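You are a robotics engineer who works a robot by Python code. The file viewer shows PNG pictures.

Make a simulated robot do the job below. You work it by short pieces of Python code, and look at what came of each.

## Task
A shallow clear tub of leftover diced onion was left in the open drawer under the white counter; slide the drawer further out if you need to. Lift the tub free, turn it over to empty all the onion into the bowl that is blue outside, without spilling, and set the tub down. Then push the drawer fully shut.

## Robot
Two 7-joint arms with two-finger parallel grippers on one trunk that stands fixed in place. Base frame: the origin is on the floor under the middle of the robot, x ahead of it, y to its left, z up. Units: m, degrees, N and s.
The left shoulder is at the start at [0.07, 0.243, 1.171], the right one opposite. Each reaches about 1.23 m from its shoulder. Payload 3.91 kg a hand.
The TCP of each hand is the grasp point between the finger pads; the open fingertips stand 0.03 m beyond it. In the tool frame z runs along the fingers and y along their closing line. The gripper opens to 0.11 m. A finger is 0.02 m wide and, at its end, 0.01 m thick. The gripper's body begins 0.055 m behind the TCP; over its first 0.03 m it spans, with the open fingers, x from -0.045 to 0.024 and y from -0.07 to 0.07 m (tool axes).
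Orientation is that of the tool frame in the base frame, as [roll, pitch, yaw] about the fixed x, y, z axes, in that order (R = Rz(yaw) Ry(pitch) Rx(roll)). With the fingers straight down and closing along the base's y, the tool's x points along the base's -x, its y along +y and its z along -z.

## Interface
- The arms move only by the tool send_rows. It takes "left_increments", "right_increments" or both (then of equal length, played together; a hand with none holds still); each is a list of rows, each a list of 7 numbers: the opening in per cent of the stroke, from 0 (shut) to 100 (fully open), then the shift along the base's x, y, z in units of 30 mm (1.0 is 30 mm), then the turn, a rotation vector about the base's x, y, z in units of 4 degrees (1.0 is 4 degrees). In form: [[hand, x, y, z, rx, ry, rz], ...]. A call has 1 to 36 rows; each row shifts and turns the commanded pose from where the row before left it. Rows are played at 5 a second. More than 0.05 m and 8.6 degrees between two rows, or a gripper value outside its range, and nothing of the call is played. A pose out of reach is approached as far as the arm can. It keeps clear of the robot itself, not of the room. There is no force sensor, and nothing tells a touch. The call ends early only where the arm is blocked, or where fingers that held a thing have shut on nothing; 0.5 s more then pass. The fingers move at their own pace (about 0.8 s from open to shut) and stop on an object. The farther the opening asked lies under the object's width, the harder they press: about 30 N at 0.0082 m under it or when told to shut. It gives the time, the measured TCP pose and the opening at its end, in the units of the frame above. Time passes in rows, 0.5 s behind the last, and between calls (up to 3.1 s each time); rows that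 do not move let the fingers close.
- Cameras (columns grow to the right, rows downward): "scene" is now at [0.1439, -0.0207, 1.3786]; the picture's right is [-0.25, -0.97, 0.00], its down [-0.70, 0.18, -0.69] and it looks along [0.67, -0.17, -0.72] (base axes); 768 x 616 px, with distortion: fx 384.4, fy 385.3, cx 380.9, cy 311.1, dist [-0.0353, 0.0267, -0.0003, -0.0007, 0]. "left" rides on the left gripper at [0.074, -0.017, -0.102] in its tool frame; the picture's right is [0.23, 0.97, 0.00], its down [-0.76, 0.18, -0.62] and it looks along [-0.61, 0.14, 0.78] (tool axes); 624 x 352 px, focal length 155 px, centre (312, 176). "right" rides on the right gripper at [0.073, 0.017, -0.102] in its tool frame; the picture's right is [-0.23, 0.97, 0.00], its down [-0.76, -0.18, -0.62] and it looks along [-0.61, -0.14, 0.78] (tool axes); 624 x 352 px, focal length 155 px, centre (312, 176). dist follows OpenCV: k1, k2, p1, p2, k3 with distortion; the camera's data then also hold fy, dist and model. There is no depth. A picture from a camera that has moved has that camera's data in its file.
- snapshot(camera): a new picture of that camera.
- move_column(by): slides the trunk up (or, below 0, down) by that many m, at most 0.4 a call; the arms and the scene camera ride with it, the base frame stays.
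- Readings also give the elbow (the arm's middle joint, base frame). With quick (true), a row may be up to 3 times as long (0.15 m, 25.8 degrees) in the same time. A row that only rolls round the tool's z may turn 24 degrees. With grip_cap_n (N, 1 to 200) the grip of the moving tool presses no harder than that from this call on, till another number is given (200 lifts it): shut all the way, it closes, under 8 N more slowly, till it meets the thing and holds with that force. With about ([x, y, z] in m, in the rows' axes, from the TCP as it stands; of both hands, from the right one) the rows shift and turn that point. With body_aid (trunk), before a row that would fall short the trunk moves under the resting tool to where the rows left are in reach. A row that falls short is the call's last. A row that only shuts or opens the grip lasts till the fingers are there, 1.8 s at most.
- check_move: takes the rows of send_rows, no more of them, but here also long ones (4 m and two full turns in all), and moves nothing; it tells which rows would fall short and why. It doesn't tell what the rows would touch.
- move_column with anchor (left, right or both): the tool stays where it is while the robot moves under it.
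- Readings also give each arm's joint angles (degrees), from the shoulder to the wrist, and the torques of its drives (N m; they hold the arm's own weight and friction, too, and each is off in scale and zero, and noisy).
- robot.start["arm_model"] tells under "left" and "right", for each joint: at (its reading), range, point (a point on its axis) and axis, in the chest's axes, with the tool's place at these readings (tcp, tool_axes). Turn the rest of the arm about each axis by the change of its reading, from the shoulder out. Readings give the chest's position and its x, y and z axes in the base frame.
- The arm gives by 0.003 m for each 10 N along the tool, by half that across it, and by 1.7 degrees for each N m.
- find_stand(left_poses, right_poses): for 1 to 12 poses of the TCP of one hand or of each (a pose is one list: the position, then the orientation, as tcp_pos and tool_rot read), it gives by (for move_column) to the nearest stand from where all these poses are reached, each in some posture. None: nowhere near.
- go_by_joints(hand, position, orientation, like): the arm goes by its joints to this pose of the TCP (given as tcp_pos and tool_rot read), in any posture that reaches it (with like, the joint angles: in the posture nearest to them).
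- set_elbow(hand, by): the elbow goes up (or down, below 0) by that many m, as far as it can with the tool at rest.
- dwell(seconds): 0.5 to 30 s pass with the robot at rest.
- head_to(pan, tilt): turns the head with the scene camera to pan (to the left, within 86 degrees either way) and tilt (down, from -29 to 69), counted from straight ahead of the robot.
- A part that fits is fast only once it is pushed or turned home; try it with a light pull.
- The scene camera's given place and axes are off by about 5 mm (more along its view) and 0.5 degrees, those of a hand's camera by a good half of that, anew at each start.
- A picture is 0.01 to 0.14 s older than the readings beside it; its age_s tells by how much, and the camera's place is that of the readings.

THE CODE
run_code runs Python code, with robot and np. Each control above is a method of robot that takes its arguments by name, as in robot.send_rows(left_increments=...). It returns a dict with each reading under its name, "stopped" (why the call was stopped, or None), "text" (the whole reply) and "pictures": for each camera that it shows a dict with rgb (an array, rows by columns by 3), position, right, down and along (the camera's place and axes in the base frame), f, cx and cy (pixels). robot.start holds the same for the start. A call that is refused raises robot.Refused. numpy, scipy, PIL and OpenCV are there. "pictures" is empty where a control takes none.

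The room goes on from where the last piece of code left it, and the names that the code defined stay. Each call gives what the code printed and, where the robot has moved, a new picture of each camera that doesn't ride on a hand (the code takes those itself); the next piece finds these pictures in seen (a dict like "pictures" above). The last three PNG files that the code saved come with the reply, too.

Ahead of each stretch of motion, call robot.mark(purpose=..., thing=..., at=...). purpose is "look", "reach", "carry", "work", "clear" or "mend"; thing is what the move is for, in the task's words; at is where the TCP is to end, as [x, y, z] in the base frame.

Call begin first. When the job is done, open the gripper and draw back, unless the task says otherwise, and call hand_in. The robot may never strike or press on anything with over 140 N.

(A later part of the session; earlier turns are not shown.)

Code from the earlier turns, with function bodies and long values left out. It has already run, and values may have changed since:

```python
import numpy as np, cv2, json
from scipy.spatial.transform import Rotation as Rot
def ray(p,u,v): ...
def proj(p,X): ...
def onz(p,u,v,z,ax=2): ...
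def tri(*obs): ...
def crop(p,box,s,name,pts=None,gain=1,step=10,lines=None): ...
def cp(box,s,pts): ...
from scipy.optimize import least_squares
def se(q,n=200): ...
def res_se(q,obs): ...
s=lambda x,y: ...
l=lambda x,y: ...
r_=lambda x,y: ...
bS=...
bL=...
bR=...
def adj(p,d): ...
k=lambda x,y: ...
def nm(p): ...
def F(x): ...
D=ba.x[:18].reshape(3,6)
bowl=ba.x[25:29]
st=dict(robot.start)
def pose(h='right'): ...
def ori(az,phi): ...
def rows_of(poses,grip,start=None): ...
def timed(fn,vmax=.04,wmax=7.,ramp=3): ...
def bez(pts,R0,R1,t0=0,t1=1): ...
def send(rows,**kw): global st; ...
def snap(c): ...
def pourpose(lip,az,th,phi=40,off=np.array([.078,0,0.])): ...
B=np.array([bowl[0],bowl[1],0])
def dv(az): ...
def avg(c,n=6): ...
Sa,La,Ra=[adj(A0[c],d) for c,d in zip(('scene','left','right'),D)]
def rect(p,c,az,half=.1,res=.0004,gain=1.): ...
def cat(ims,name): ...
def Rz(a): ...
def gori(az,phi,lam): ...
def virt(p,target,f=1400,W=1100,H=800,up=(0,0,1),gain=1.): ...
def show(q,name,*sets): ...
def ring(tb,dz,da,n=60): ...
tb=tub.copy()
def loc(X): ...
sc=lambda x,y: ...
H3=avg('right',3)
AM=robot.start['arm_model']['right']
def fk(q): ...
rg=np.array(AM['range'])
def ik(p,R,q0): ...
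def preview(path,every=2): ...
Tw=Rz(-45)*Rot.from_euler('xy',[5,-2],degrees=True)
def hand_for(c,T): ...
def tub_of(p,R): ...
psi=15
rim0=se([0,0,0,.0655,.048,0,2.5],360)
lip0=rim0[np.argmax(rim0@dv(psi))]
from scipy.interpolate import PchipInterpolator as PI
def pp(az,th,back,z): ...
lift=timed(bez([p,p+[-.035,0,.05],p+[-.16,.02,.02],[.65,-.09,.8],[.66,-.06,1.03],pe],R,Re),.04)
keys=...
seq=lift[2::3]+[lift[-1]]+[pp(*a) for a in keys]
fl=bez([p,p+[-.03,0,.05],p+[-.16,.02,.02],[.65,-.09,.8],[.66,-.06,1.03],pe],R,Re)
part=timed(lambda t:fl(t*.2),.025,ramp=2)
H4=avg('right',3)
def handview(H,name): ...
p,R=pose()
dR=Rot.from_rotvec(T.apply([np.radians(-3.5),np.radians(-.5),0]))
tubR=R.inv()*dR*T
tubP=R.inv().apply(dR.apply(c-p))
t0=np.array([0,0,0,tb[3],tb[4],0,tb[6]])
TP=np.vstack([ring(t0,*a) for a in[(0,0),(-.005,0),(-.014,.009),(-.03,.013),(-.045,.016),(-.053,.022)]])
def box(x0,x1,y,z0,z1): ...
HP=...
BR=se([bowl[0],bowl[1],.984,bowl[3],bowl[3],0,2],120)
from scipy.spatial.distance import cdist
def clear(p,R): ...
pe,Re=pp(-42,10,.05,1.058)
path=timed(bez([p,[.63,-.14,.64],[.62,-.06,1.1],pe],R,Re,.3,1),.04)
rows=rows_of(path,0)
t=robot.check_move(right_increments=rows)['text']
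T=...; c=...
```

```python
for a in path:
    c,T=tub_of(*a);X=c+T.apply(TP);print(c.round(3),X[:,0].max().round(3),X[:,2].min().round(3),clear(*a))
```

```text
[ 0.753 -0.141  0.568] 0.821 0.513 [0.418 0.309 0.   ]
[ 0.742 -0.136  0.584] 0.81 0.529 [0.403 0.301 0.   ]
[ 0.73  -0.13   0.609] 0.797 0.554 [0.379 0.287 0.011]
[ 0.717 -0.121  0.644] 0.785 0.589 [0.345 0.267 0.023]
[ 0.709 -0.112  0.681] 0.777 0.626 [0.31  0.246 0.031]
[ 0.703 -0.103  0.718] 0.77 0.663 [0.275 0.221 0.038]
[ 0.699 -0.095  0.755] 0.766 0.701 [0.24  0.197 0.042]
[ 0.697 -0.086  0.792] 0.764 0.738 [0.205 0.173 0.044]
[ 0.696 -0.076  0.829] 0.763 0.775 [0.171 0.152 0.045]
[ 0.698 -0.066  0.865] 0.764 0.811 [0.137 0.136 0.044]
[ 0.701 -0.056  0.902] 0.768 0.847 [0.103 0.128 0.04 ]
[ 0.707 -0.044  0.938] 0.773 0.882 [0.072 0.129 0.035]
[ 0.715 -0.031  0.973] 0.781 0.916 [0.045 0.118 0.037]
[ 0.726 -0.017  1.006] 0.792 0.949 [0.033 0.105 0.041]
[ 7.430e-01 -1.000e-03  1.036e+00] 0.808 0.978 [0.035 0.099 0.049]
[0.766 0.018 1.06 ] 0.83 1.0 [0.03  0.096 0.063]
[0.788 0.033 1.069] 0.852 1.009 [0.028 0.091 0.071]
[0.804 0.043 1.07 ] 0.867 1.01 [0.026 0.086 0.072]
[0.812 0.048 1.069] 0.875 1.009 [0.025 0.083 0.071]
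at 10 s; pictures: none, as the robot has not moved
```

```python
send(rows)
def looks(sb=(150,60,390,260),lb=(60,0,330,150)):
    global Hh,Sh,Lh,Vh
    Hh=avg('right',2);Sh=adj(avg('scene',2),D[0]);Lh=adj(avg('left',2),D[1])
    Vh=handview(Hh,'a.png')
    c,T=tub_of(*pose())
    crop(Sh,sb,5,'b.png',pts=np.vstack([BR[::3],c+T.apply(ring(t0,0,0))]),step=20,gain=1.2)
    crop(Lh,lb,5,'c.png',pts=np.vstack([BR[::3],c+T.apply(ring(t0,0,0))]),step=20)
looks()
```

```text
clock: 14.1
left_tcp_pos: [0.8362, 0.2836, 1.3224]
left_tool_rot: [180.0, -0.1, -180.0]
left_width: 0.1098
left_joint angles: [106.2, 41.2, -75.9, 82.8, -80.5, 115.6, -134.8]
left_joint torques: [49.93, -6.2, 16.84, -2.89, 0.28, 0.25, -0.46]
left_elbow: [0.4823, 0.5695, 1.3036]
right_tcp_pos: [0.7671, 0.0297, 1.0774]
right_tool_rot: [163.7, 31.3, 111.3]
right_width: 0.0109
right_joint angles: [106.3, 19.7, -101.1, 105.0, -106.4, 99.6, -33.1]
right_joint torques: [63.74, 3.15, 26.47, -4.28, -0.77, 0.09, 0.33]
right_elbow: [0.5721, -0.39, 1.3121]
right joints allow a turn about the tool's z of: [210.0, -140.0]
trunk travel left (down, up): [-0.616, 0.324]
chest position: [0.0121, 0.0048, 1.1696]
chest axes: [[0.9999, 0.0, -0.0108], [0.0, 1.0, -0.0033], [0.0108, 0.0033, 0.9999]]
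head pan, tilt: [-14.4, 45.9]
at 14 s; pictures: scene, a.png, b.png, c.png
```

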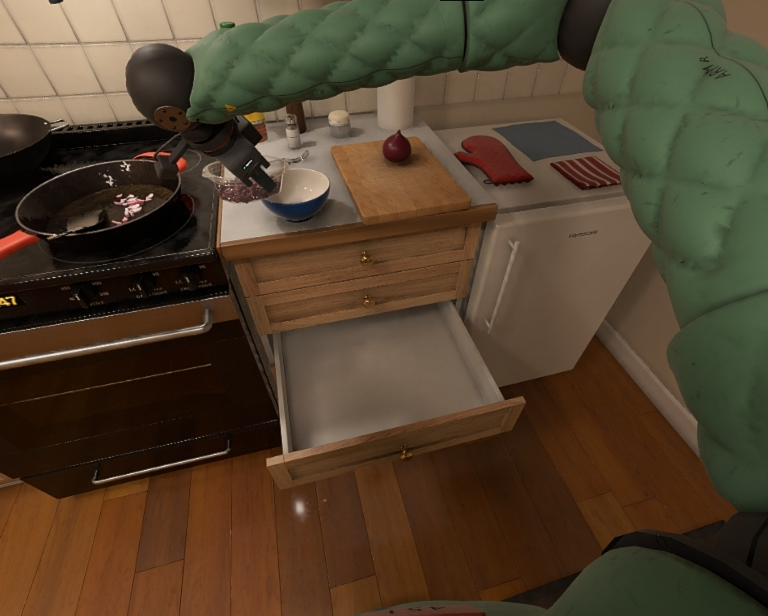

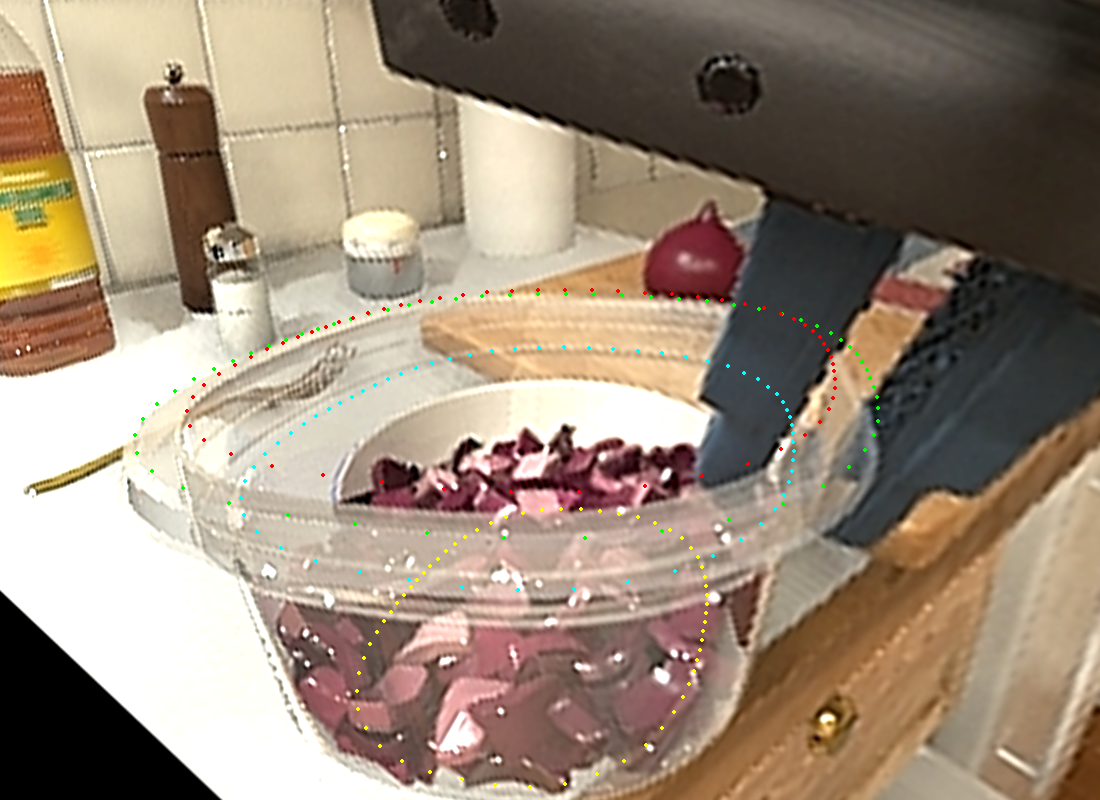

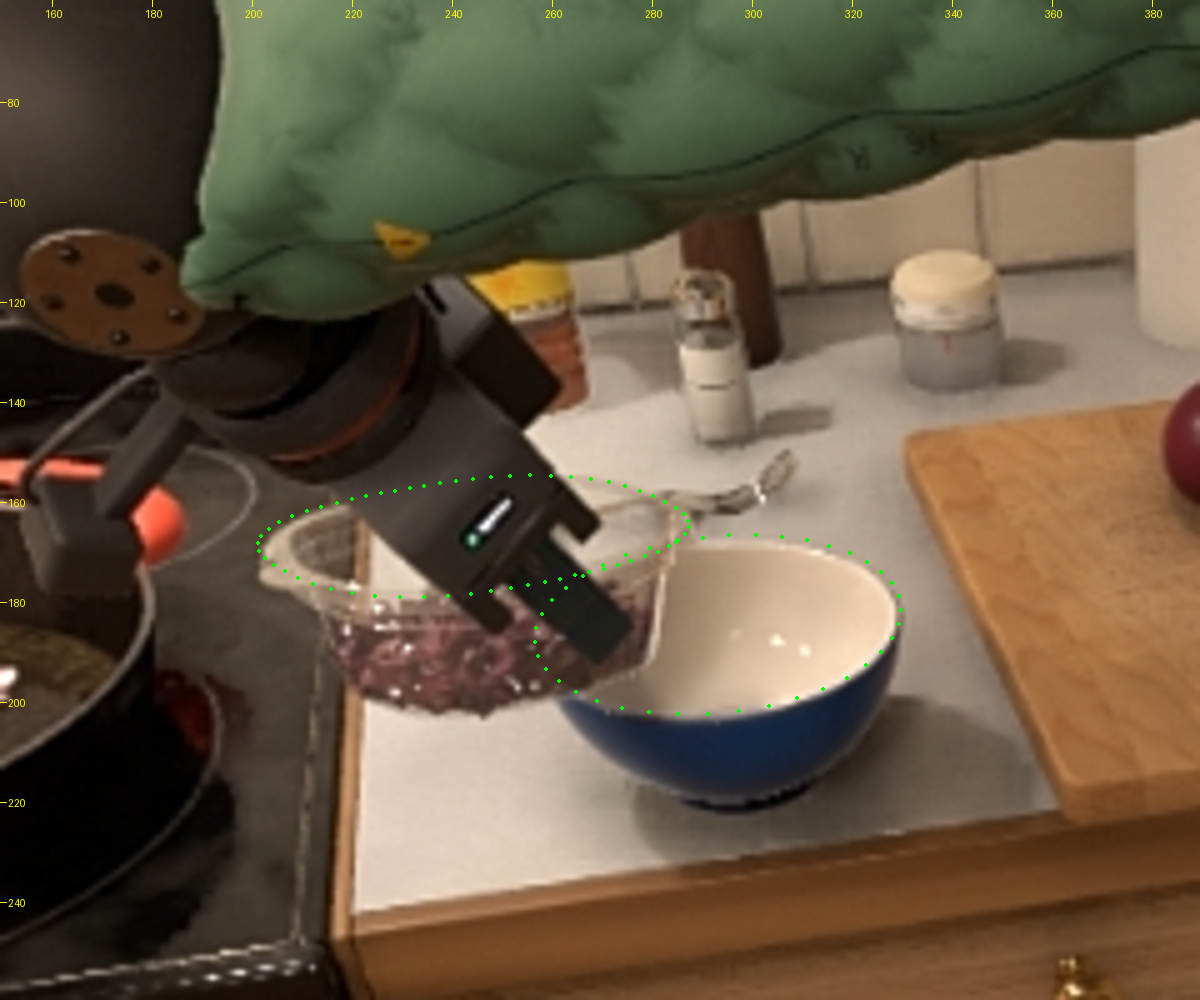

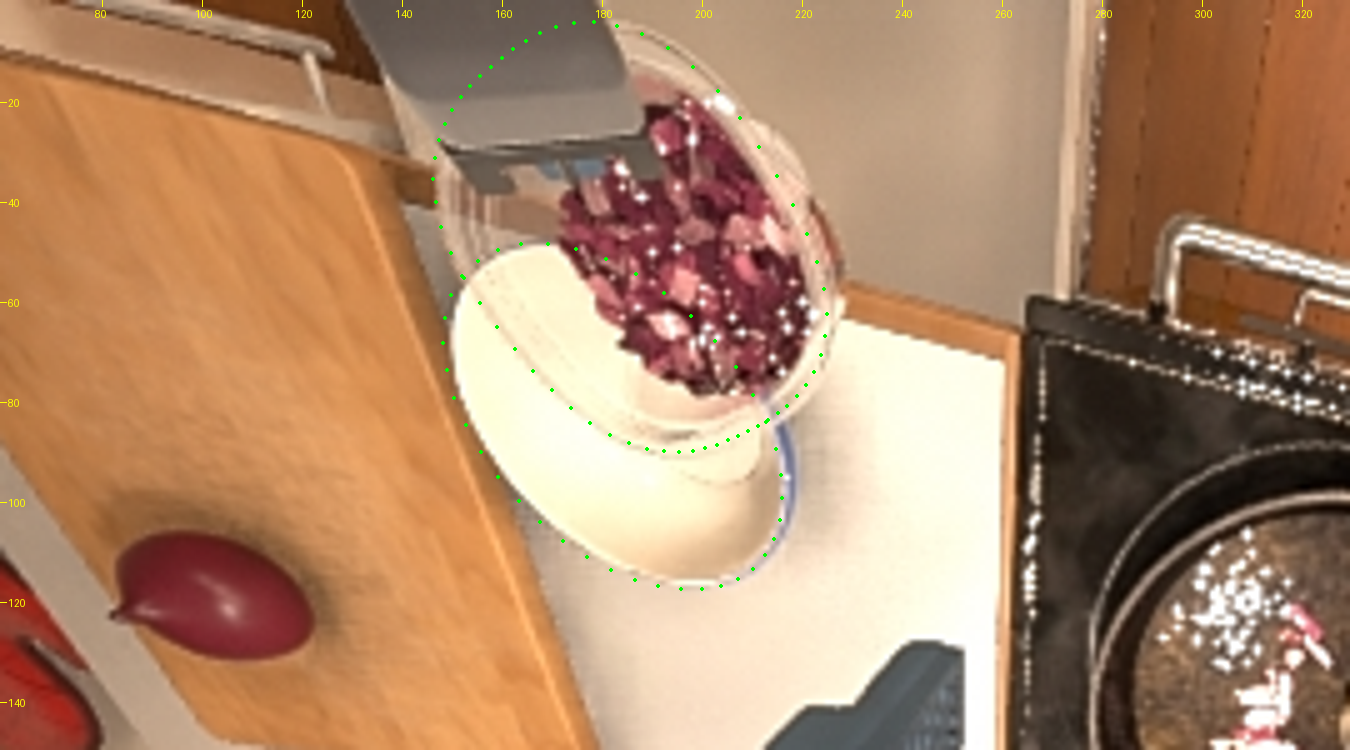

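```python
from scipy.spatial import cKDTree
def curve_res(p,X,pts):
    uv=proj(p,X);pts=np.array(pts,float);i=cKDTree(uv).query(pts)[1]
    tng=uv[(i+1)%len(uv)]-uv[i-1];tng/=np.linalg.norm(tng,axis=1)[:,None];d=pts-uv[i]
    return d[:,0]*tng[:,1]-d[:,1]*tng[:,0]
p,R=pose();c,T=tub_of(p,R)
oV=[(124,470),(150,415),(220,365),(330,322),(450,300),(600,294),(715,300),(850,360),(876,440)]
iV=[(182,440),(230,482),(350,505),(520,512),(690,488)]
oL=cp((60,0),5,[(437,190),(465,280),(540,375),(620,435),(690,447),(770,425),(825,370),(836,310),(760,140),(690,55),(640,27)])
oS=cp((150,60),5,[(259,555),(290,520),(345,504),(600,480),(660,492),(688,520),(660,550),(340,597),(400,600)])
def e(x):
    c2=c+T.apply(x[:3]);T2=T*Rot.from_rotvec(x[3:6])
    O=c2+T2.apply(ring(t0,-.001,0,300));I=c2+T2.apply(ring(t0,0,.006,300))
    return np.r_[curve_res(Vh,O,oV)/5,curve_res(Vh,I,iV)/5,curve_res(Lh,O,oL)/1.5,curve_res(Sh,O,oS)/1.5,x[:3]/.005,x[3:]/.08]
f=least_squares(e,np.zeros(6));print(f.x[:3],np.degrees(f.x[3:]),f.fun.std())
c=c+T.apply(f.x[:3]);T=T*Rot.from_rotvec(f.x[3:]);tubP=R.inv().apply(c-p);tubR=R.inv()*T
bV=[(337,490),(350,455),(400,415),(480,387),(560,378),(640,385),(700,405)]
def e(q):
    X=se([q[0],q[1],q[2],q[3],q[3],0,2],300)
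    return np.r_[curve_res(Vh,X,bV)/4,curve_res(Sa,X,bS),curve_res(La,X,bL),curve_res(Ra,X,bR)]
f=least_squares(e,bowl);print(f.x,f.fun.round(1));bowl=f.x
print('onion tip',tri((Vh,709,200),(Sa,*s(790,121)[1:]),(La,*l(332,491)[1:])),'fork',tri((Vh,26,490),(Sa,*s(140,287)[1:]),(La,*l(1002,644)[1:])),'boardBL',tri((Vh,421,318),(Sa,*s(521,190)[1:]),(La,*l(712,633)[1:])),'knob',tri((Vh,836,724),(Sa,*s(664,640)[1:])))
B=np.array([bowl[0],bowl[1],0]);BR=se([bowl[0],bowl[1],bowl[2],bowl[3],bowl[3],0,2],120)
keys=np.array([(-42,10,.05,1.058),(-54,30,.035,1.038),(-66,50,.025,1.022),(-72,70,.025,1.008),(-74,90,.025,1.0),(-74,110,.025,.998),(-74,130,.025,1.003),(-74,145,.02,1.018)])
for a in keys: print(a,pp(*a)[0].round(3),clear(*pp(*a)))
print(c+T.apply(lip0)-B,(T*Rz(psi)).as_euler('ZYX',degrees=True))
preview([pp(*a) for a in keys],1)
```

```text
[-0.00158547  0.00107296 -0.00083365] [-0.76737869 -0.82998541  1.92168569] 0.6059321931940416
[ 0.89653192 -0.02895393  0.97949683  0.0742887 ] [-1.   0.1  1.5  1.7  1.4  0.9  0.8 -0.  -0.1 -0.7 -0.7 -0.5 -0.4 -0.4
 -0.3  0.3  0.6  0.4  0.3 -0.8 -0.1  0.3  0.5  1.8  0.1  0.2  0.  -0.3
 -0.4 -0.5  0.4 -0.1 -0.4 -0.   0.  -1.1 -0.5  0.4 -0.6 -0.5  0.1]
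onion tip (array([ 1.0429, -0.2984,  1.0091]), [0.0033, 0.0015, 0.0028]) fork (array([1.1347, 0.1058, 0.9134]), [0.0039, 0.0016, 0.0023]) boardBL (array([ 1.1712, -0.1495,  0.9299]), [0.0046, 0.0023, 0.0035]) knob (array([ 0.8362, -0.1644,  0.8005]), [0.0031, 0.0031])
[-42.     10.      0.05    1.058] [0.766 0.032 1.077] [0.029 0.087 0.071]
[-5.400e+01  3.000e+01  3.500e-02  1.038e+00] [0.798 0.036 1.086] [0.021 0.083 0.062]
[-6.600e+01  5.000e+01  2.500e-02  1.022e+00] [0.826 0.027 1.093] [0.021 0.082 0.062]
[-7.200e+01  7.000e+01  2.500e-02  1.008e+00] [0.84  0.008 1.093] [0.023 0.081 0.063]
[-7.4e+01  9.0e+01  2.5e-02  1.0e+00] [ 0.85  -0.02   1.089] [0.031 0.083 0.056]
[-7.40e+01  1.10e+02  2.50e-02  9.98e-01] [ 0.859 -0.049  1.081] [0.037 0.061 0.054]
[-7.400e+01  1.300e+02  2.500e-02  1.003e+00] [ 0.866 -0.074  1.069] [0.041 0.032 0.06 ]
[-7.400e+01  1.450e+02  2.000e-02  1.018e+00] [ 0.871 -0.093  1.066] [0.053 0.023 0.035]
[-0.03536436  0.03520403  1.05929695] [-39.68745631   9.33885001  -0.24919015]
0 tcp [0.766 0.032 1.077] q [ 106.   19. -101.  103. -106.  100.  -32.] el [ 0.58 -0.38  1.3 ] wr [0.686 0.102 1.234] 0.0
1 tcp [0.798 0.036 1.086] q [101.  20. -94.  93. -92.  98. -30.] el [ 0.58 -0.39  1.27] wr [0.769 0.073 1.27 ] 0.0
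2 tcp [0.826 0.027 1.093] q [ 96.  23. -86.  87. -81.  92. -25.] el [ 0.58 -0.42  1.23] wr [0.832 0.009 1.281] 0.0
3 tcp [0.84  0.008 1.093] q [ 89.  28. -79.  85. -72.  84. -26.] el [ 0.56 -0.46  1.17] wr [ 0.865 -0.071  1.264] 0.0
4 tcp [ 0.85  -0.02   1.089] q [ 81.  32. -71.  84. -61.  77. -32.] el [ 0.54 -0.5   1.11] wr [ 0.887 -0.151  1.222] 0.0
5 tcp [ 0.859 -0.049  1.081] q [ 72.  34. -62.  82. -49.  73. -40.] el [ 0.52 -0.51  1.04] wr [ 0.905 -0.216  1.159] 0.0
6 tcp [ 0.866 -0.074  1.069] q [ 62.  33. -52.  79. -37.  73. -48.] el [ 0.5  -0.51  0.97] wr [ 0.917 -0.257  1.083] 0.0
7 tcp [ 0.871 -0.093  1.066] q [ 56.  31. -46.  77. -28.  74. -53.] el [ 0.48 -0.49  0.93] wr [ 0.922 -0.273  1.031] 0.0
at 14 s; pictures: none, as the robot has not moved
```

```python
keys=np.array([(-40,9.3,.05,1.059),(-54,30,.035,1.035),(-66,50,.028,1.017),(-72,70,.027,1.003),(-74,90,.026,.995),(-74,110,.026,.994),(-74,130,.025,1.0),(-74,145,.02,1.016)])
kf=PI(keys[:,1],keys)
def pourpath(ths): return [pp(*kf(t)) for t in ths]
ths=9.3+np.cumsum([2,4,5,5,5,4,4,4,4,4,4,4,4,4,3.5,3.5,3,2.5,1.2])
path=pourpath(ths);print(ths[-1],np.array([clear(*a) for a in path]).min(0))
rows=rows_of(path,0);t=robot.check_move(right_increments=rows)['text'];print(t)
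if t.startswith('every'):
    robot.mark(purpose='work',thing='empty the tub of diced onion into the blue bowl',at=pp(*kf(130))[0].round(3).tolist())
    send(rows);looks(lb=(60,20,330,170))
```

```text
80.0 [0.016 0.075 0.053]
every row is in reach
clock: 18.2
left_tcp_pos: [0.8363, 0.2834, 1.3224]
left_tool_rot: [180.0, -0.1, -180.0]
left_width: 0.1098
left_joint angles: [106.2, 41.3, -75.9, 82.8, -80.5, 115.6, -134.9]
left_joint torques: [47.4, -3.53, 16.14, -3.91, 0.21, 0.13, -0.39]
left_elbow: [0.4809, 0.5725, 1.3005]
right_tcp_pos: [0.8452, -0.0023, 1.0854]
right_tool_rot: [-163.5, -32.2, 76.9]
right_width: 0.0108
right_joint angles: [85.6, 30.9, -74.9, 87.0, -67.5, 79.2, -26.4]
right_joint torques: [69.19, 3.25, 27.48, 3.39, 0.43, -0.86, 0.34]
right_elbow: [0.5514, -0.4887, 1.1433]
right joints allow a turn about the tool's z of: [240.0, -140.0]
trunk travel left (down, up): [-0.616, 0.324]
chest position: [0.0133, 0.0023, 1.1704]
chest axes: [[0.9999, 0.0, -0.0112], [-0.0001, 1.0, -0.0019], [0.0112, 0.0019, 0.9999]]
head pan, tilt: [-14.4, 45.9]
at 19 s; pictures: scene, a.png, b.png, c.png
```

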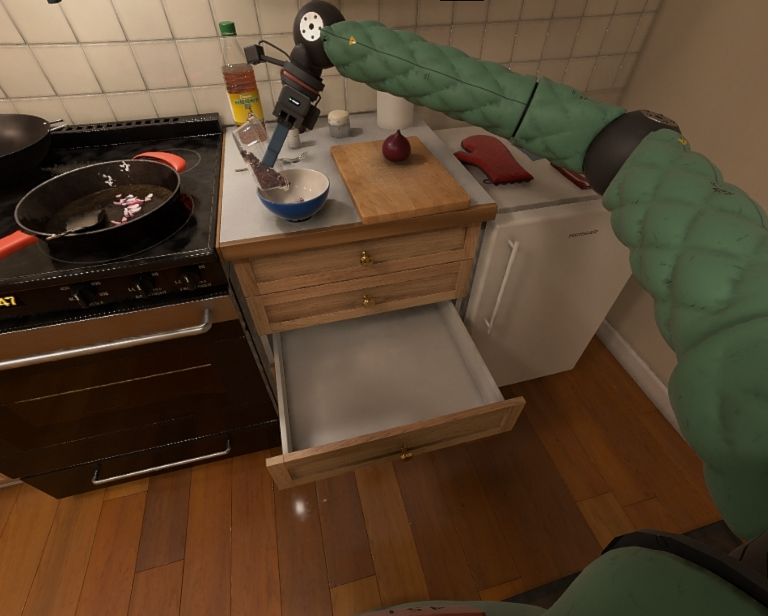

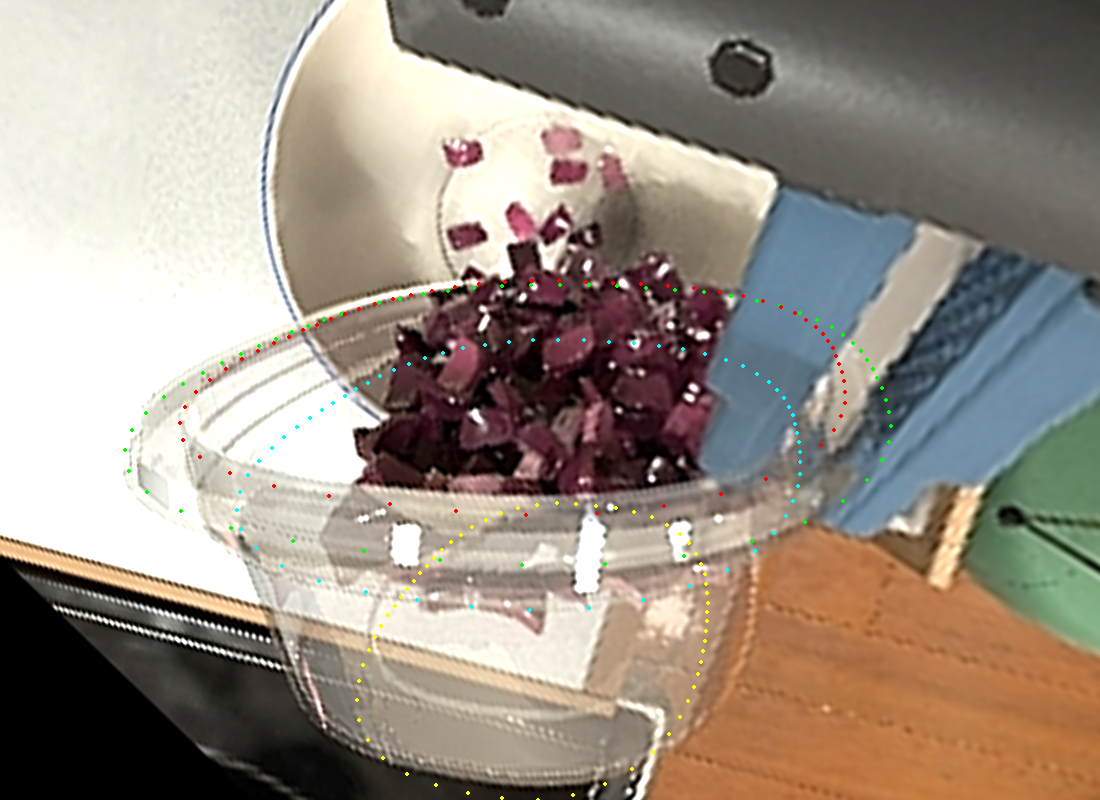

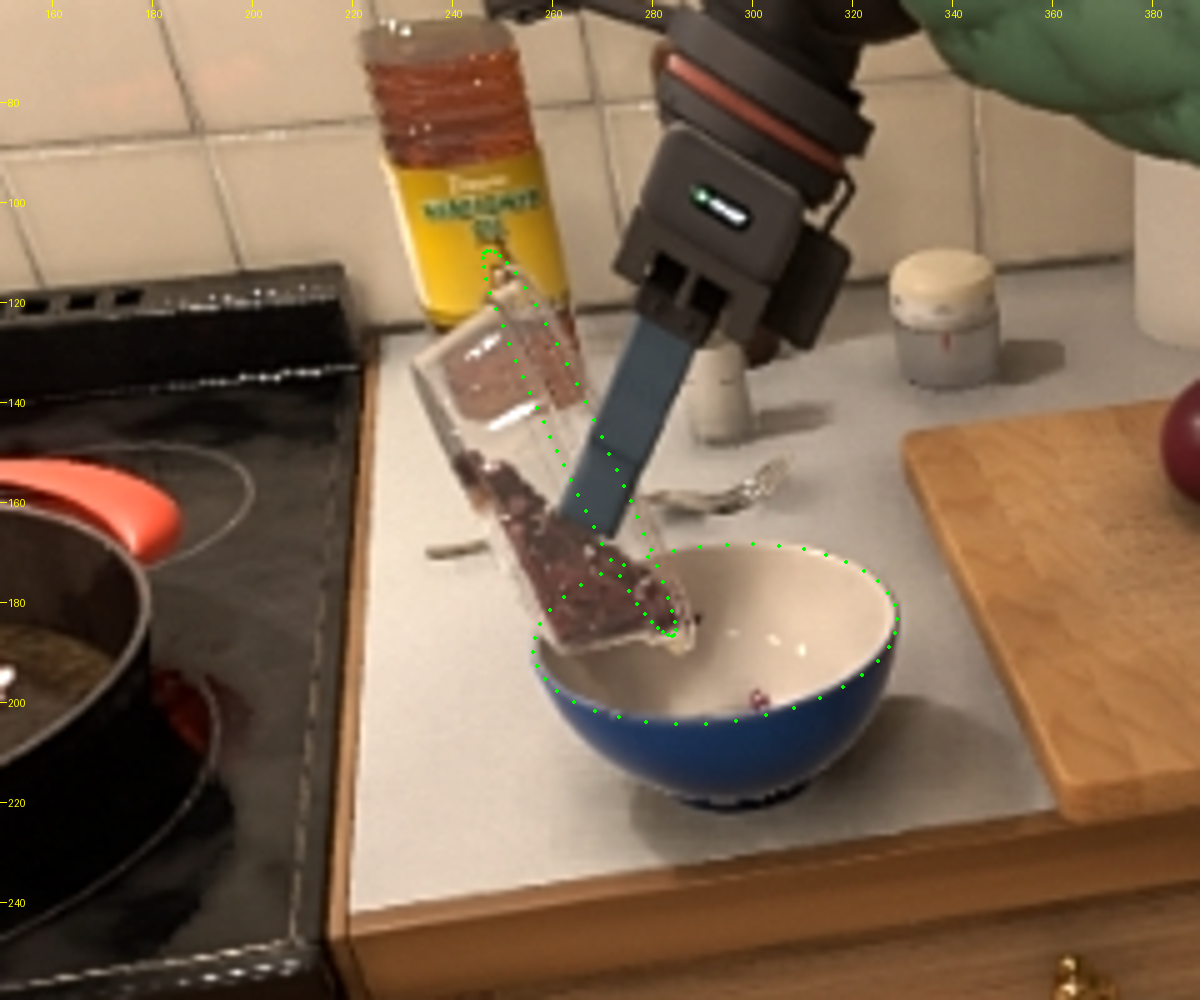

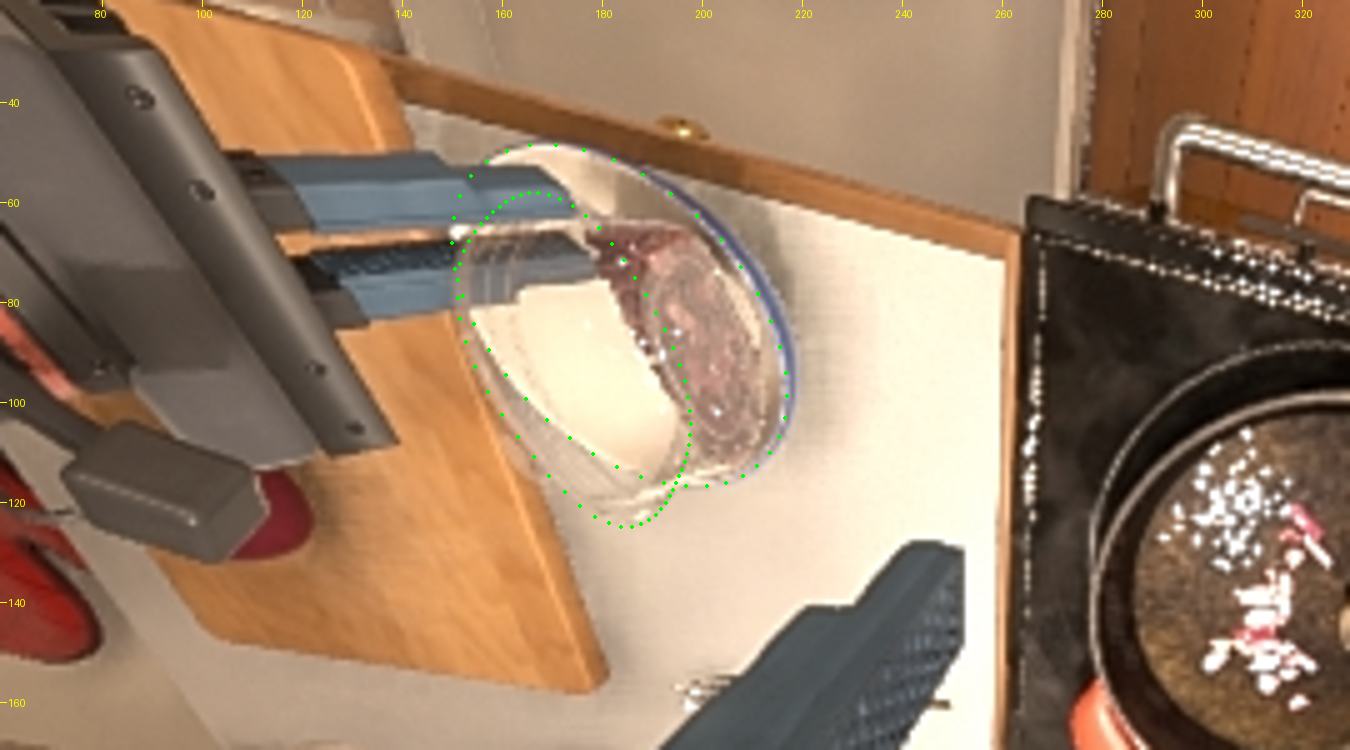

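```python
def pourpath(ths):
    out=[]
    for t in ths:
        a=kf(t);q,Q=pp(*a);w=np.clip((t-80)/12,0,1)
        out.append((q+w*(.008*dv(a[0]+90)+[0,0,.003]),Q))
    return out
ths=80+np.cumsum([1.5,2.5,3,3,3,3,3,3,3,3,3,3,3.5,3.5,3.5,3.5,3,2.5,1.5])
path=pourpath(ths);print(ths[-1],np.array([clear(*a) for a in path]).min(0))
rows=rows_of(path,0);t=robot.check_move(right_increments=rows)['text'];print(t)
if t.startswith('every'):
    send(rows);looks(sb=(200,70,440,260),lb=(60,20,330,170))
```

```text
135.0 [0.022 0.028 0.053]
every row is in reach
clock: 23.0
left_tcp_pos: [0.8363, 0.2835, 1.3223]
left_tool_rot: [180.0, -0.1, -180.0]
left_width: 0.1098
left_joint angles: [106.1, 41.4, -75.9, 82.9, -80.6, 115.5, -134.9]
left_joint torques: [48.69, -5.89, 16.15, -2.13, 0.31, 0.14, -0.5]
left_elbow: [0.4809, 0.5725, 1.3005]
right_tcp_pos: [0.8758, -0.0792, 1.0657]
right_tool_rot: [-88.1, -65.1, 13.8]
right_width: 0.0103
right_joint angles: [60.8, 32.4, -51.0, 78.9, -33.4, 72.1, -50.2]
right_joint torques: [64.88, 9.38, 23.16, 11.95, 0.78, -0.68, 0.38]
right_elbow: [0.4952, -0.5048, 0.9606]
right joints allow a turn about the tool's z of: [270.0, -140.0]
trunk travel left (down, up): [-0.616, 0.324]
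chest position: [0.0134, 0.0009, 1.1718]
chest axes: [[0.9999, 0.0, -0.0109], [0.0, 1.0, -0.0016], [0.0109, 0.0016, 0.9999]]
head pan, tilt: [-14.4, 45.9]
at 23 s; pictures: scene, a.png, b.png, c.png
```

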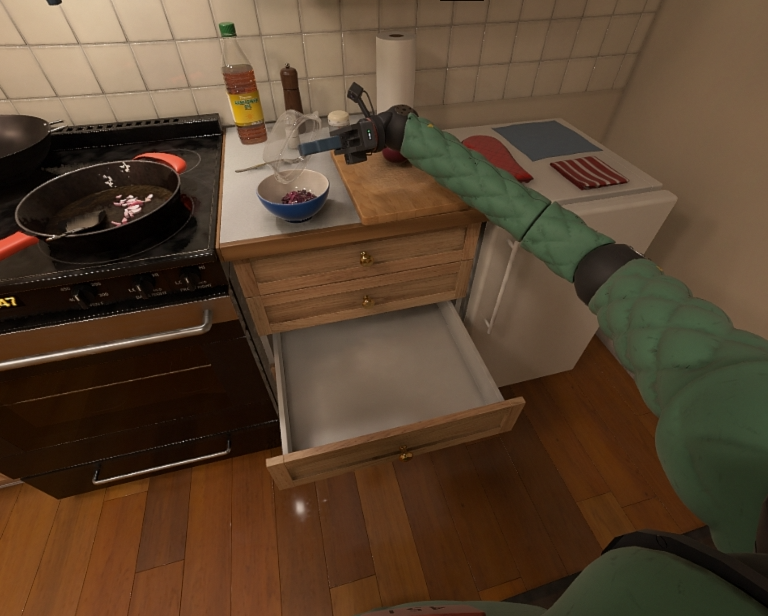

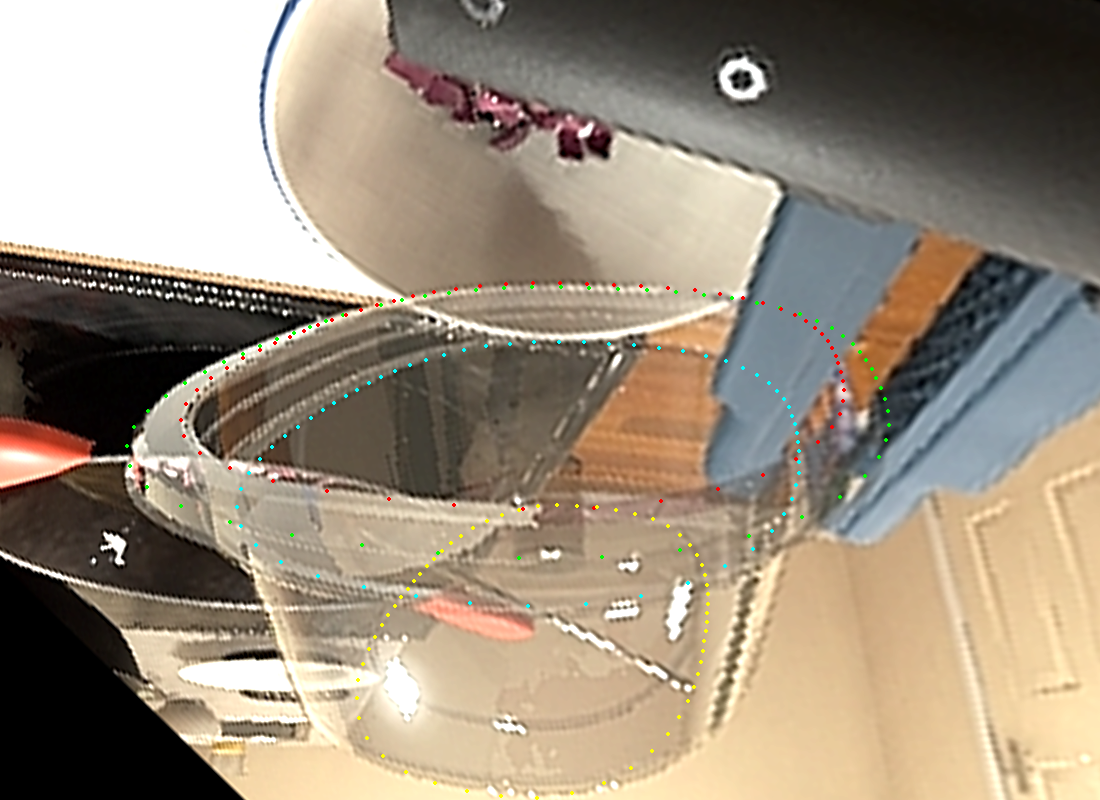

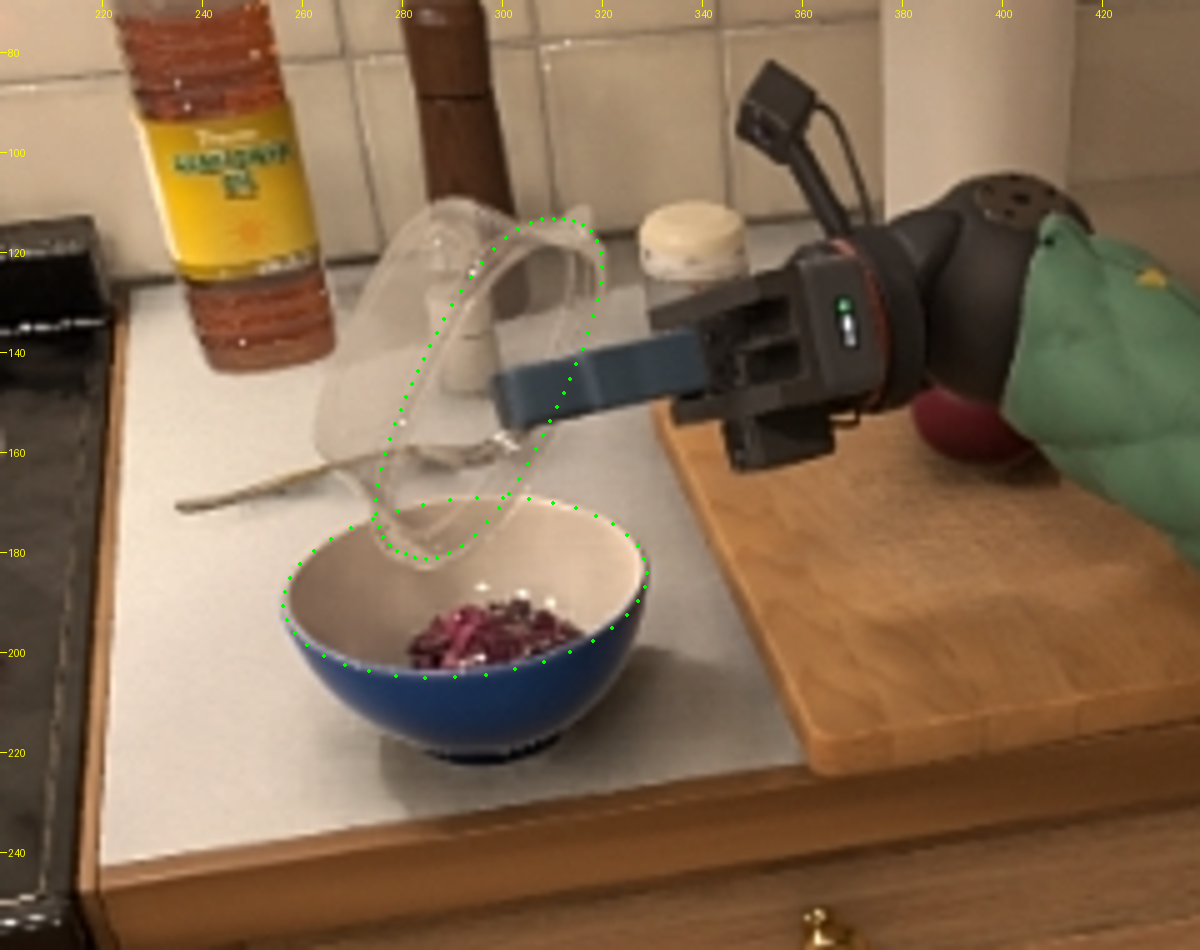

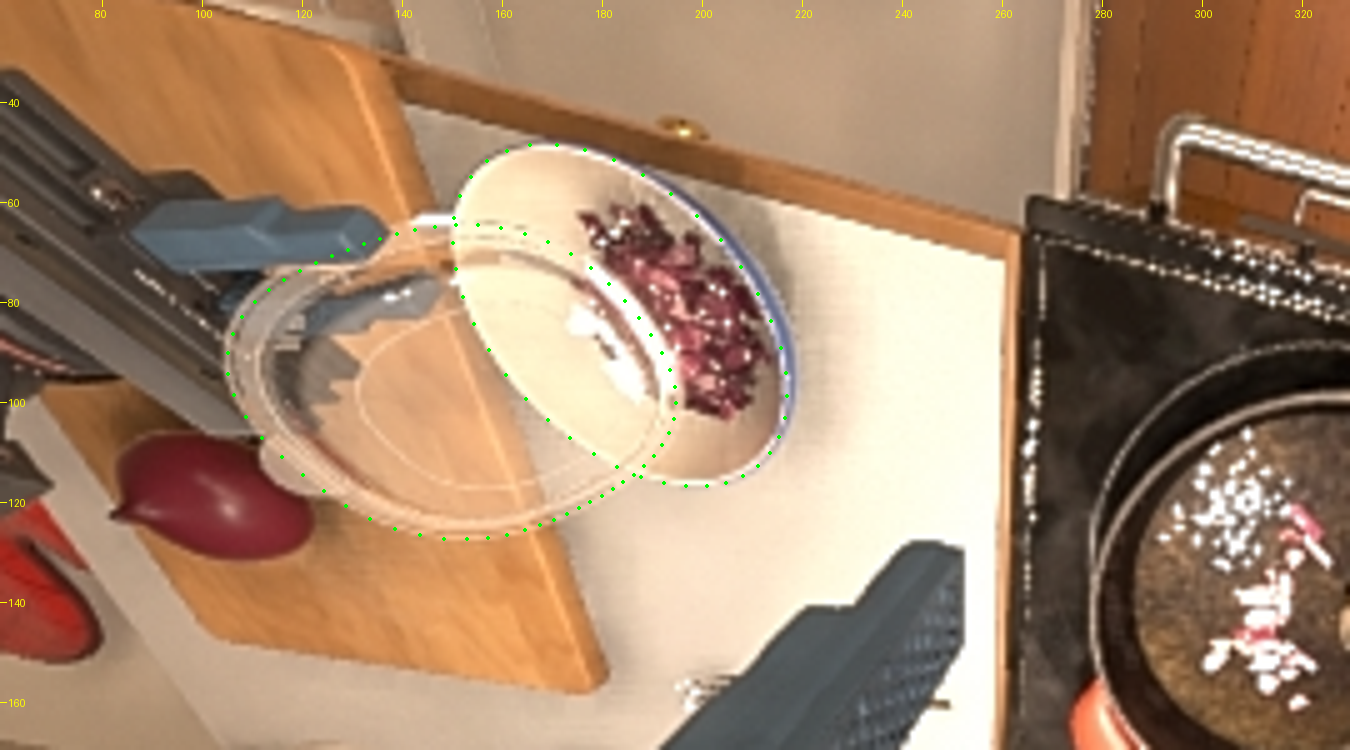

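```python
p,R=pose();c,T=tub_of(p,R)
pts=np.vstack([c+T.apply(ring(t0,-.053,.019)),c+T.apply(ring(t0,-.053,.033))])
cat([crop(Sh,(250,95,340,195),8,None,pts=pts,gain=1.3),crop(Lh,(95,50,205,140),8,None,pts=pts)],'a.png')
for z in(.93,.935): print(z,[onz(Sa,*s(*a)[1:],z).round(3) for a in[(645,470),(1077,397)]])
X=onz(Sa,*s(1077,426)[1:],.912);print('board bottom FR',X,'top',onz(Sa,*s(1077,397)[1:],X[0],0))
X=onz(Sa,*s(655,499)[1:],.912);print('board bottom FL',X,'top',onz(Sa,*s(652,470)[1:],X[0],0))
print('onion centre',onz(Sa,*s(781,200)[1:],.965))
cset=np.array([.905,-.268,.933+.053+.006])
pe,Re=hand_for(cset,Rz(-40))
fc=bez([c,c+[-.01,0,.07],cset+[0,.02,.16],cset],T,Rz(-40),0,.8)
path=timed(lambda t:hand_for(*fc(t)),.028,7.5)
def onion(p,R):
    c,T=tub_of(p,R);Z=np.vstack([c+T.apply(TP),p+R.apply(HP)]);return (np.linalg.norm(Z-[1.04,-.297,.97],axis=1).min()-.04).round(3)
for a in path: print(tub_of(*a)[0].round(3),clear(*a),onion(*a))
rows=rows_of(path,0);print(len(rows),robot.check_move(right_increments=rows)['text']);preview(path,4)
```

```text
0.93 [array([ 0.821, -0.156,  0.93 ]), array([ 0.832, -0.404,  0.93 ])]
0.935 [array([ 0.814, -0.155,  0.935]), array([ 0.824, -0.4  ,  0.935])]
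board bottom FR [ 0.83060955 -0.40700699  0.912     ] top [ 0.83060955 -0.40375693  0.93067393]
board bottom FL [ 0.82064989 -0.16072072  0.912     ] top [ 0.82064989 -0.15975489  0.92993336]
onion centre [ 1.03931949 -0.29255685  0.965     ]
[ 0.912 -0.049  1.054] [0.045 0.032 0.061] 0.086
[ 0.911 -0.05   1.058] [0.047 0.04  0.065] 0.087
[ 0.91  -0.051  1.064] [0.051 0.054 0.067] 0.092
[ 0.909 -0.055  1.072] [0.054 0.073 0.071] 0.105
[ 0.908 -0.061  1.079] [0.054 0.092 0.075] 0.122
[ 0.908 -0.068  1.086] [0.052 0.097 0.079] 0.142
[ 0.907 -0.076  1.092] [0.05  0.099 0.083] 0.159
[ 0.906 -0.086  1.097] [0.048 0.101 0.087] 0.169
[ 0.906 -0.097  1.101] [0.05  0.104 0.092] 0.176
[ 0.906 -0.108  1.105] [0.057 0.108 0.096] 0.183
[ 0.905 -0.12   1.107] [0.059 0.113 0.1  ] 0.168
[ 0.905 -0.133  1.108] [0.061 0.119 0.1  ] 0.153
[ 0.905 -0.146  1.108] [0.064 0.123 0.099] 0.14
[ 0.905 -0.159  1.107] [0.071 0.127 0.097] 0.127
[ 0.905 -0.172  1.105] [0.079 0.132 0.094] 0.117
[ 0.905 -0.185  1.101] [0.086 0.137 0.092] 0.107
[ 0.905 -0.198  1.096] [0.089 0.143 0.089] 0.099
[ 0.905 -0.21   1.09 ] [0.089 0.149 0.086] 0.093
[ 0.905 -0.222  1.082] [0.09  0.156 0.082] 0.083
[ 0.905 -0.232  1.072] [0.093 0.138 0.078] 0.071
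[ 0.905 -0.245  1.056] [0.098 0.126 0.065] 0.058
[ 0.905 -0.258  1.032] [0.101 0.118 0.041] 0.048
[ 0.905 -0.264  1.012] [0.099 0.113 0.021] 0.037
[ 0.905 -0.267  0.999] [0.099 0.111 0.008] 0.031
[ 0.905 -0.268  0.992] [0.099 0.11  0.001] 0.029
25 every row is in reach
0 tcp [ 0.875 -0.079  1.068] q [ 62.  32. -52.  77. -34.  73. -51.] el [ 0.5  -0.5   0.97] wr [ 0.927 -0.262  1.071] 0.0
4 tcp [ 0.87  -0.089  1.093] q [ 71.  34. -58.  78. -48.  80. -53.] el [ 0.52 -0.52  1.04] wr [ 0.925 -0.256  1.165] 0.0
8 tcp [ 0.866 -0.124  1.112] q [ 80.  37. -65.  83. -65.  86. -57.] el [ 0.52 -0.54  1.11] wr [ 0.898 -0.245  1.255] 0.0
12 tcp [ 0.864 -0.173  1.117] q [ 87.  41. -72.  90. -84.  90. -64.] el [ 0.51 -0.57  1.16] wr [ 0.849 -0.23   1.297] 0.0
16 tcp [ 0.864 -0.226  1.102] q [  91.   45.  -80.  100. -107.   89.  -69.] el [ 0.48 -0.6   1.19] wr [ 0.792 -0.217  1.277] 0.0
20 tcp [ 0.865 -0.275  1.059] q [  91.   49.  -89.  108. -133.   86.  -71.] el [ 0.45 -0.63  1.18] wr [ 0.745 -0.22   1.196] 0.0
24 tcp [ 0.866 -0.297  0.996] q [  87.   51.  -91.  108. -137.   82.  -70.] el [ 0.44 -0.64  1.15] wr [ 0.745 -0.242  1.132] 0.0
at 23 s; pictures: scene, a.png
```

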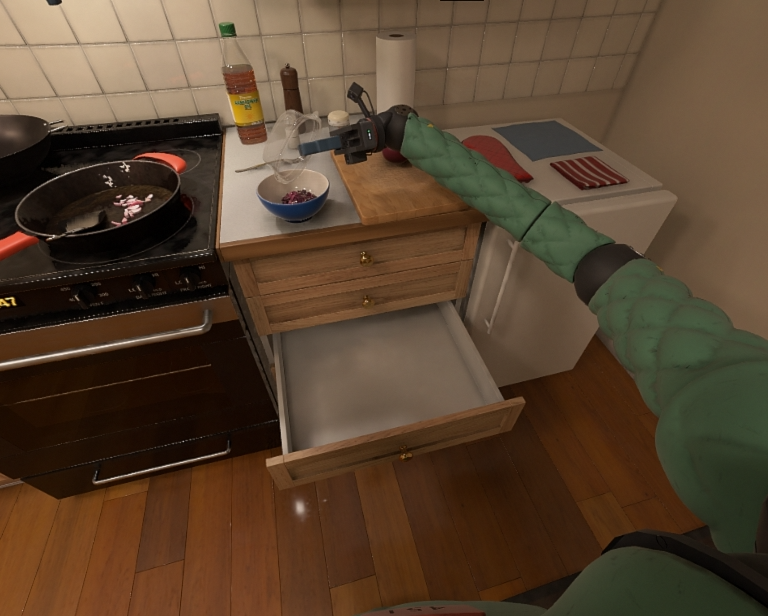

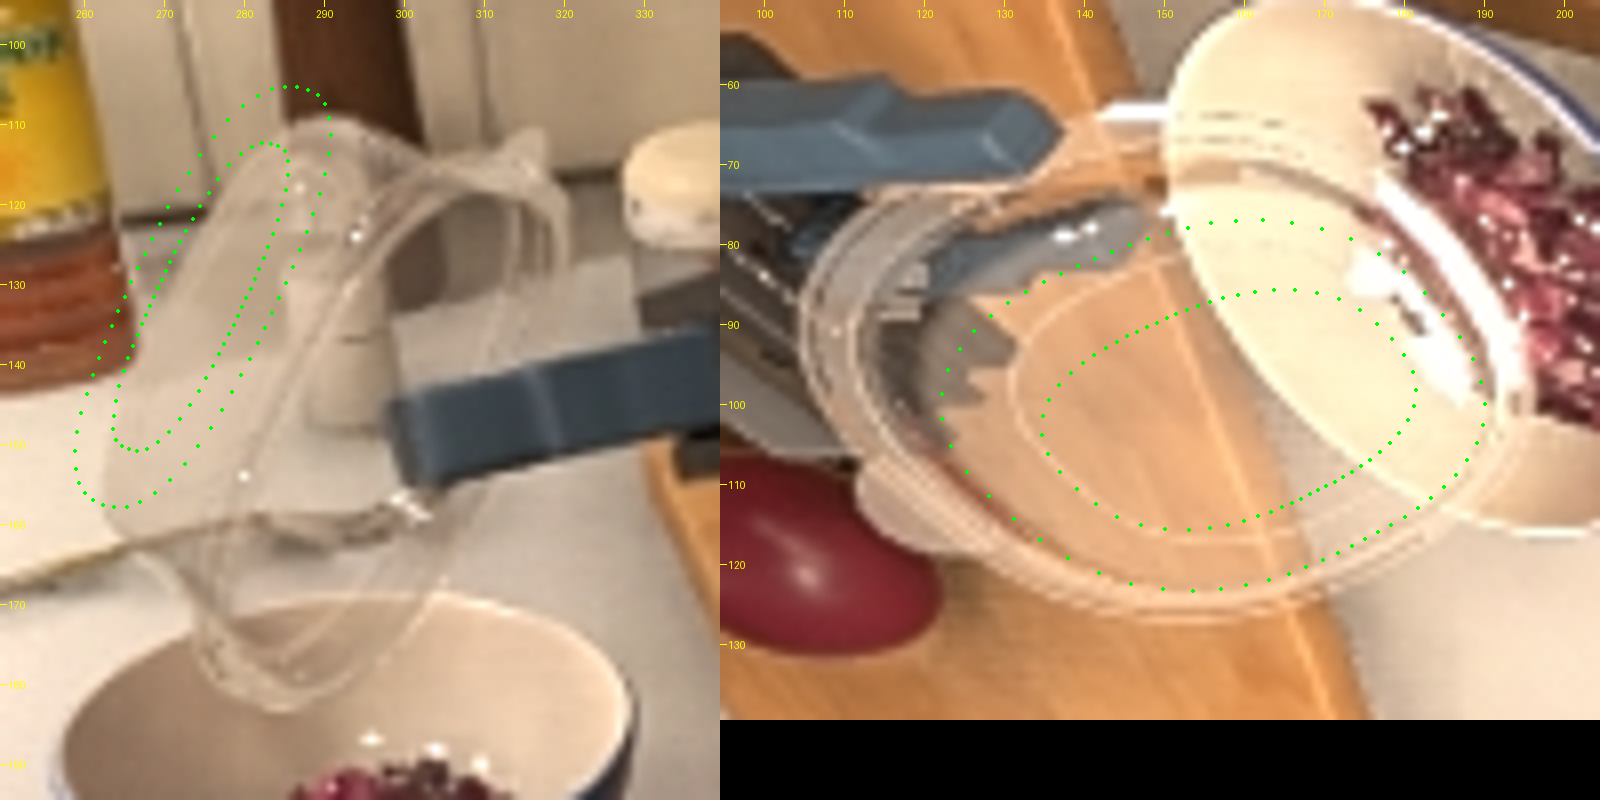

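```python
cset=np.array([.903,-.266,.981])
pe,Re=hand_for(cset,Rz(-40))
fc=bez([c,c+[-.01,0,.06],cset+[0,.01,.15],cset],T,Rz(-40),0,.8)
path=timed(lambda t:hand_for(*fc(t)),.028,7.8)
rows=rows_of(path,0);t=robot.check_move(right_increments=rows)['text'];print(len(rows),t,np.array([clear(*a) for a in path]).min(0),pe)
if t.startswith('every'):
    robot.mark(purpose='carry',thing='empty tub, set down on the cutting board',at=pe.round(3).tolist())
    send(rows);looks(sb=(260,70,500,260),lb=(0,0,270,150))
```

```text
24 every row is in reach [0.04  0.032 0.   ] [ 0.86354916 -0.29525782  0.98450352]
clock: 28.3
left_tcp_pos: [0.8364, 0.2831, 1.3224]
left_tool_rot: [180.0, -0.1, -180.0]
left_width: 0.1098
left_joint angles: [106.1, 41.4, -75.9, 82.7, -80.6, 115.5, -135.1]
left_joint torques: [49.72, -2.57, 16.68, -2.13, 0.29, 0.3, -0.26]
left_elbow: [0.481, 0.575, 1.2973]
right_tcp_pos: [0.862, -0.295, 0.9866]
right_tool_rot: [158.0, 39.3, 122.5]
right_width: 0.0103
right_joint angles: [87.2, 51.6, -91.1, 109.5, -137.4, 83.0, -68.5]
right_joint torques: [55.01, 4.44, 26.64, 1.66, -0.78, -0.35, 0.25]
right_elbow: [0.4341, -0.6413, 1.155]
right joints allow a turn about the tool's z of: [270.0, -120.0]
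trunk travel left (down, up): [-0.616, 0.324]
chest position: [0.0115, 0.0012, 1.169]
chest axes: [[0.9999, -0.0001, -0.0102], [0.0001, 1.0, -0.0008], [0.0102, 0.0008, 0.9999]]
head pan, tilt: [-14.4, 45.9]
at 28 s; pictures: scene, a.png, b.png, c.png
```

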